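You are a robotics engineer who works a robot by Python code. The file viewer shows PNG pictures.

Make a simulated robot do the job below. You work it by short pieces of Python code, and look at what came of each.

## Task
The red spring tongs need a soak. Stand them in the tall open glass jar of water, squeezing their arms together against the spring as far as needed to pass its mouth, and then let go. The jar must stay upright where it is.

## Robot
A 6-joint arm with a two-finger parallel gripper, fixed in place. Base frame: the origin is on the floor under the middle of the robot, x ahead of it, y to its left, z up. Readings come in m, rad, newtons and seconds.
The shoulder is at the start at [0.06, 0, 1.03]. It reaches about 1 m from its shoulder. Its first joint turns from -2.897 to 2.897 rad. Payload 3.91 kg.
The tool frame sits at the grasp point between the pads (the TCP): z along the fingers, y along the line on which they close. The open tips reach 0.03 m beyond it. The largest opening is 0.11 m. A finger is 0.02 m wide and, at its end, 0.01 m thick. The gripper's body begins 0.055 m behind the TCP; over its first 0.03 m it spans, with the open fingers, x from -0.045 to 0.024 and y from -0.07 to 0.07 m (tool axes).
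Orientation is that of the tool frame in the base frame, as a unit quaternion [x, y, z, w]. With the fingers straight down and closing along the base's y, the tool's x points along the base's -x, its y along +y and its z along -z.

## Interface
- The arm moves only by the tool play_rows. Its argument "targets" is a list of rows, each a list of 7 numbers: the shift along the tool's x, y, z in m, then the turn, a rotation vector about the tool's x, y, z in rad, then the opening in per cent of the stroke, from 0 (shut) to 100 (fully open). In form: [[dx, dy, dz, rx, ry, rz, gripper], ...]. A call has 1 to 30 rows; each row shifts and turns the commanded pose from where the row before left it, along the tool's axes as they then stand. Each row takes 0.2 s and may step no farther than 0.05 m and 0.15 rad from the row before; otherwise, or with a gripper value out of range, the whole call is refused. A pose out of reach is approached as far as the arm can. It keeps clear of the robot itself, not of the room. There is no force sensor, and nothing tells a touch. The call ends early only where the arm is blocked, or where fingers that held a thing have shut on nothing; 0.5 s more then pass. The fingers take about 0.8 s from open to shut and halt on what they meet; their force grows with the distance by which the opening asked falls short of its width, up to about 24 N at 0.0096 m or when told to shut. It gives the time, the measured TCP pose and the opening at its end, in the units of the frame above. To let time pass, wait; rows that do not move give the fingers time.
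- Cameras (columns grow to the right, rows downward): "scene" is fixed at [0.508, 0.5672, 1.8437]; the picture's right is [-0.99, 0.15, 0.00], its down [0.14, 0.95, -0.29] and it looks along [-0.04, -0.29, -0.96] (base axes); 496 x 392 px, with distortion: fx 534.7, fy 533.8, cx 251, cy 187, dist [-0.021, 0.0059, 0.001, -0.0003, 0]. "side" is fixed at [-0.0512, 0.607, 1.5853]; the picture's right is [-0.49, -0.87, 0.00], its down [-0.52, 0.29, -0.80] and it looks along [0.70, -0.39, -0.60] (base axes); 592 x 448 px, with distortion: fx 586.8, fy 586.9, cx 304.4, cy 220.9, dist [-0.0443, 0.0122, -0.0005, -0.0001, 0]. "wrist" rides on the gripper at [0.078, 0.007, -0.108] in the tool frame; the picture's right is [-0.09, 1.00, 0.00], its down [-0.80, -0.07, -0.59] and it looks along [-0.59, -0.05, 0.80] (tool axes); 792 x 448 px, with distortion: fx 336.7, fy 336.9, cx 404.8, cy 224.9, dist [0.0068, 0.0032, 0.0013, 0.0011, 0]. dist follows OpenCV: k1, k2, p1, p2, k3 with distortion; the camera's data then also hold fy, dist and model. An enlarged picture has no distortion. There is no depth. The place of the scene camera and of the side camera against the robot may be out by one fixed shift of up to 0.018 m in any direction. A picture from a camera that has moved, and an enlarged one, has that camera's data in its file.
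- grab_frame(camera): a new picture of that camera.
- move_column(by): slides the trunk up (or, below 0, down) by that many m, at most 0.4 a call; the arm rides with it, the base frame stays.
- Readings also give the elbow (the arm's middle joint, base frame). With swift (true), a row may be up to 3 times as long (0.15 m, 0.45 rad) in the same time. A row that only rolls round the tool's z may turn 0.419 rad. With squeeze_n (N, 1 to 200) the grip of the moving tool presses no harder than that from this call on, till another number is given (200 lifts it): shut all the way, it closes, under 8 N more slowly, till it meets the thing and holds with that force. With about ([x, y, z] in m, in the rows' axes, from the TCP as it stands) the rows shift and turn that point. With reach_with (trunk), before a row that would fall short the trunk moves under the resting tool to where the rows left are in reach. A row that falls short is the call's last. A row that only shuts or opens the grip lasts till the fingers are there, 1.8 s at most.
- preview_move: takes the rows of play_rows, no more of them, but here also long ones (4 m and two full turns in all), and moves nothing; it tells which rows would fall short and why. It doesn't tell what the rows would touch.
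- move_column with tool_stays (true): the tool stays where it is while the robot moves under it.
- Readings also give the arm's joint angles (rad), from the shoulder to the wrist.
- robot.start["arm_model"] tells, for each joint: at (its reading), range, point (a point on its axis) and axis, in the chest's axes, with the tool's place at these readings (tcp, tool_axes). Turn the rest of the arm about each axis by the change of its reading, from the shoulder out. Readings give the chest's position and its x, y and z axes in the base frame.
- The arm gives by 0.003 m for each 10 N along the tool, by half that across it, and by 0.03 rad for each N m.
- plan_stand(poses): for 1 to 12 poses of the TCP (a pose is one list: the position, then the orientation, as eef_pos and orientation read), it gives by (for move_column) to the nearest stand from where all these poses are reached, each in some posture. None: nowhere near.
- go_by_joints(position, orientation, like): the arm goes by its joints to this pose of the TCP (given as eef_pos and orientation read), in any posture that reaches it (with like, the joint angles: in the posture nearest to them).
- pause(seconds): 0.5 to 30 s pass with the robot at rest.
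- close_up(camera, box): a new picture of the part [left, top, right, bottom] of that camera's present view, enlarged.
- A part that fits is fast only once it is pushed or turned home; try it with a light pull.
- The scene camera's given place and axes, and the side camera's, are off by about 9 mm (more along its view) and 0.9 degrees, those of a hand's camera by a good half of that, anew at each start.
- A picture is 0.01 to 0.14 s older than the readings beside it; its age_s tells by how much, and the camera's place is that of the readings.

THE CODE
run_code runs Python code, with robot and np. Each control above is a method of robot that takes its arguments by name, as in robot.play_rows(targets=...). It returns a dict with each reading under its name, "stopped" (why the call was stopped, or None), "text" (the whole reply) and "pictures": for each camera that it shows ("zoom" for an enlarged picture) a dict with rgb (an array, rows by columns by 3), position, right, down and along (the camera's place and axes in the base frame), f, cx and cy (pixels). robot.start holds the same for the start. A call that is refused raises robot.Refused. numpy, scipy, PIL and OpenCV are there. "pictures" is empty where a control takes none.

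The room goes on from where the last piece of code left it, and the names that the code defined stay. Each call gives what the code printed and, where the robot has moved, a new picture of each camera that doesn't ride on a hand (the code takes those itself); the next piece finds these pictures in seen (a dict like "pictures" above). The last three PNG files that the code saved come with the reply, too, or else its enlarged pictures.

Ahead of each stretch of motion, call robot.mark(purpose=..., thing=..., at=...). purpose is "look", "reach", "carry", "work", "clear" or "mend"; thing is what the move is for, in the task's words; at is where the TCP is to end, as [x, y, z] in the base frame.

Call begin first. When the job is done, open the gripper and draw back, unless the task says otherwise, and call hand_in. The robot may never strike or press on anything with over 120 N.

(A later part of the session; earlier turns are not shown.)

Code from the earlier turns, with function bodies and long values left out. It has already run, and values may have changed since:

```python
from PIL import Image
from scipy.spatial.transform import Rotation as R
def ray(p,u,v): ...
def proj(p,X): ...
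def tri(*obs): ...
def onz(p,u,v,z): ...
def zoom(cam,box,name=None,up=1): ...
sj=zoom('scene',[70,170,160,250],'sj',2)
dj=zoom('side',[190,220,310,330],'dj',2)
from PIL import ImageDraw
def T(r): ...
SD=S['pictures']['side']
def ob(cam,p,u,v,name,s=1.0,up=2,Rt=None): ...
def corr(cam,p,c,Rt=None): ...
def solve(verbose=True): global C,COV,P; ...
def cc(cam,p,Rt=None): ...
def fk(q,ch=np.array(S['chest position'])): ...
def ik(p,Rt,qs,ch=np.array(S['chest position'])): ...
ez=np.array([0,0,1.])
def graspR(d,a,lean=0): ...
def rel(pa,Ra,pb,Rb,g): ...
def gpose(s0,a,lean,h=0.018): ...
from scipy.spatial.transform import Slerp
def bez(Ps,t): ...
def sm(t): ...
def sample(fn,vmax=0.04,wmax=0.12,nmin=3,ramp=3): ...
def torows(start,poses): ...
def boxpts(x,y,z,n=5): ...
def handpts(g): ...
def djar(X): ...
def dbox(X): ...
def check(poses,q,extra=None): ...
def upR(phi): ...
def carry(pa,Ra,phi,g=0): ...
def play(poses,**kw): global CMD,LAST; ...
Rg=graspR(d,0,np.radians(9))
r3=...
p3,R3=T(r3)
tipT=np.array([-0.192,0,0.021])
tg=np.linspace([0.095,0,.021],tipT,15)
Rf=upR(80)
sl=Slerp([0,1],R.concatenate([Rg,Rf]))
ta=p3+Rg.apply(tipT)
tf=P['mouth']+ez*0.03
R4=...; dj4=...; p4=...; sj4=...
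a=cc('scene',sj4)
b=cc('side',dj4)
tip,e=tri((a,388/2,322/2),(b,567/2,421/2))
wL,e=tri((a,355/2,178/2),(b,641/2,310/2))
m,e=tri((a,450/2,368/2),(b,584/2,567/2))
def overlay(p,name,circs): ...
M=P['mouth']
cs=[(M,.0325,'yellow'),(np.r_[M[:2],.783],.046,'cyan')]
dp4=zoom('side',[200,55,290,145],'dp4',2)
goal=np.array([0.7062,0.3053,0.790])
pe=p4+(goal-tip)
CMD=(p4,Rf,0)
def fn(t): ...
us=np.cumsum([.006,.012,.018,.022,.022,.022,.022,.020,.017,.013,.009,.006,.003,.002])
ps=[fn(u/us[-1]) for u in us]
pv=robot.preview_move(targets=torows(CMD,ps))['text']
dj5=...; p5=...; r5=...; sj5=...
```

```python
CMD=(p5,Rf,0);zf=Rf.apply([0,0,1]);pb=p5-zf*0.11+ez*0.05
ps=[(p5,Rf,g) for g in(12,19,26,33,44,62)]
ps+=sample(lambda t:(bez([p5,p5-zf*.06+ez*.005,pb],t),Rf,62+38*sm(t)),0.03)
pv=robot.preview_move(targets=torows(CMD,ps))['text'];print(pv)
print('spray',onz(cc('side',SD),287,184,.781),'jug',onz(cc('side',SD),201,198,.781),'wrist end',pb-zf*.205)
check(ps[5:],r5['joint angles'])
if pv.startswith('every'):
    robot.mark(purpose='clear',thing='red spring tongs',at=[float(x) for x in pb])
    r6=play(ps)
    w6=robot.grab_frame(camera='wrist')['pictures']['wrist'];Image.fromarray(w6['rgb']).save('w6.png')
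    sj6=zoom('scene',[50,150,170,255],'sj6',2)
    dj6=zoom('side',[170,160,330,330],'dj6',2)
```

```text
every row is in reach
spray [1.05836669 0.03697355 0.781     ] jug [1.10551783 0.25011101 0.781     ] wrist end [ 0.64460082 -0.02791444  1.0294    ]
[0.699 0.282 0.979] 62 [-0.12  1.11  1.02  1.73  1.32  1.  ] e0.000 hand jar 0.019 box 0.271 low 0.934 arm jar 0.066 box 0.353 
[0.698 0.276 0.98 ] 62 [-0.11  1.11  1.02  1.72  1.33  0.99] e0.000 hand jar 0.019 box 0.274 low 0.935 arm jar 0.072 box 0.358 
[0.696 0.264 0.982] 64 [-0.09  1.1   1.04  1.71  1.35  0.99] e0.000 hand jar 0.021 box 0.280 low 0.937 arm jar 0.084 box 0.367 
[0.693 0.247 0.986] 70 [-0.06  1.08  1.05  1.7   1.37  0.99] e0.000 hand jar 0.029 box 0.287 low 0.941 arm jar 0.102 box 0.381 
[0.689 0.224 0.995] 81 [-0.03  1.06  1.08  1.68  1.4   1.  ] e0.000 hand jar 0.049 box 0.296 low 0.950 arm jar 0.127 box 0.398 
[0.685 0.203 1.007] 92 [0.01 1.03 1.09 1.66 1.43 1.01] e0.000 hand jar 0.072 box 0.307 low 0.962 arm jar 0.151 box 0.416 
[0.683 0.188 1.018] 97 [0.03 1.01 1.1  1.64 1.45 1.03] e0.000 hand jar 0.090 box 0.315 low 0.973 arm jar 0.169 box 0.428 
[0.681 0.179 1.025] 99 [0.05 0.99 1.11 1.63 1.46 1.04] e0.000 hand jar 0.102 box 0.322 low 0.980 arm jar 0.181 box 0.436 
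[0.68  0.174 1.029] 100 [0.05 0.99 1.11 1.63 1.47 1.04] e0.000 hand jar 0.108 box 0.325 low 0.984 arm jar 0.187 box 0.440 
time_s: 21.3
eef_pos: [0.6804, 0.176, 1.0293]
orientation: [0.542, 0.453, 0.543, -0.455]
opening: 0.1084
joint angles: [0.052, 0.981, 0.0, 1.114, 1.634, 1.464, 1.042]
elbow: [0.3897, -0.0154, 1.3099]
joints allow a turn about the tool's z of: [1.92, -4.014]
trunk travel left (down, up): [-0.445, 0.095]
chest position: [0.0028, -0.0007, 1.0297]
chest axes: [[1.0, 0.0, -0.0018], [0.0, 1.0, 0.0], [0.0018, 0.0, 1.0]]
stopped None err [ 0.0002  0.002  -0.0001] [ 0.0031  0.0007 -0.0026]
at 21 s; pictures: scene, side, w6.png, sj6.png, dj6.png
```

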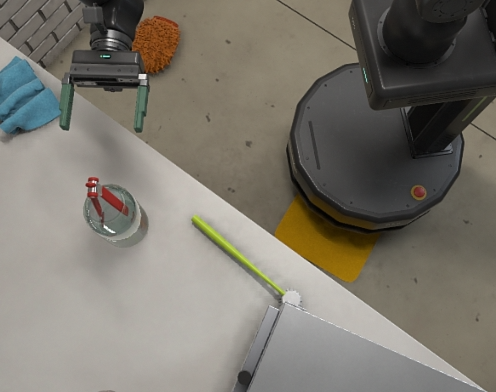

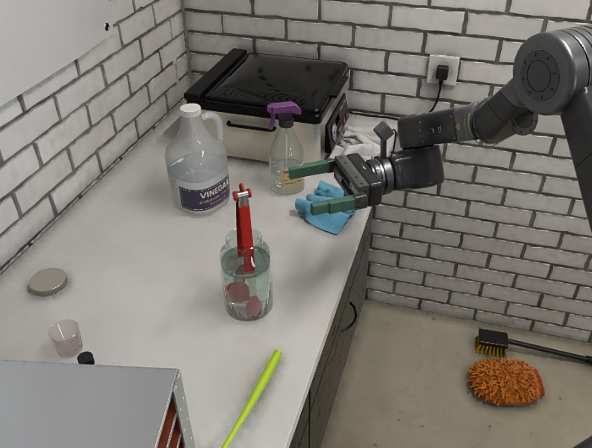

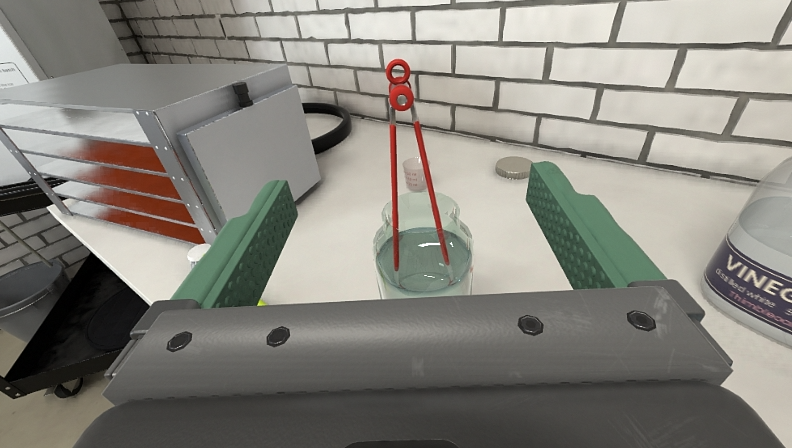

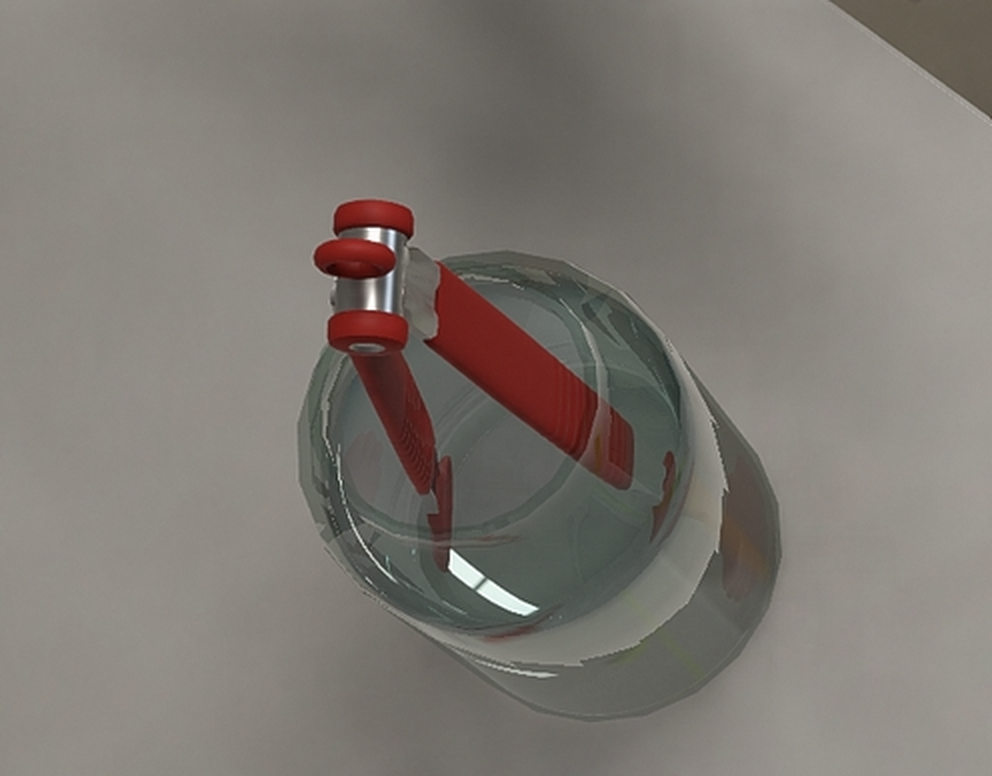

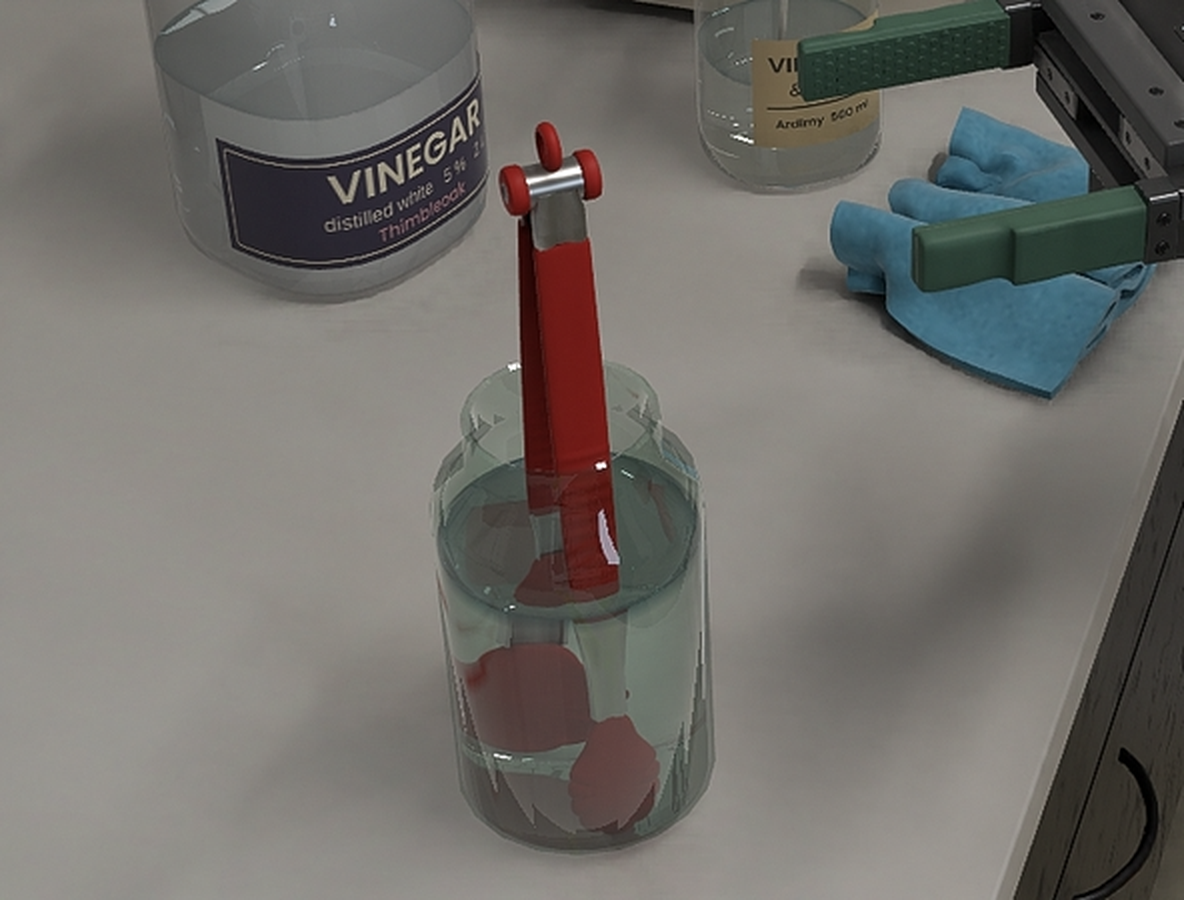

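```python
print('hinge held',tri((cc('scene',sj5),346/2,265/2),(cc('side',dj5),551/2,156/2))[0],'hinge free',tri((cc('scene',sj6),371/2,277/2),(cc('side',dj6),552/2,181/2))[0])
import time;time.sleep(2)
dj7=zoom('side',[170,160,330,330],'dj7',1)
def red(p):
    a=p['rgb'].astype(int);m=(a[...,0]>a[...,1]*2)&(a[...,0]>70);m[200:]=0;return np.argwhere(m).mean(0)
print(red(dj6),red(dj7))
```

```text
hinge held [0.70259775 0.30326758 1.05346465] hinge free [0.69955894 0.30451324 1.04638011]
[144.71504051 281.89890807] [144.70190275 281.88336857]
at 21 s; pictures: dj7.png
```

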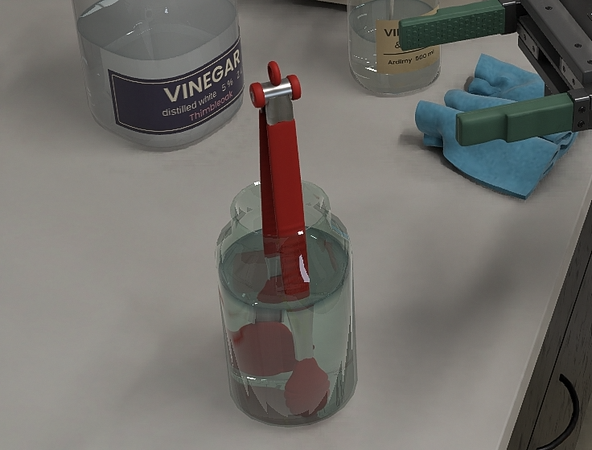

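Request:
hand_in()

```text
Handed in.
```

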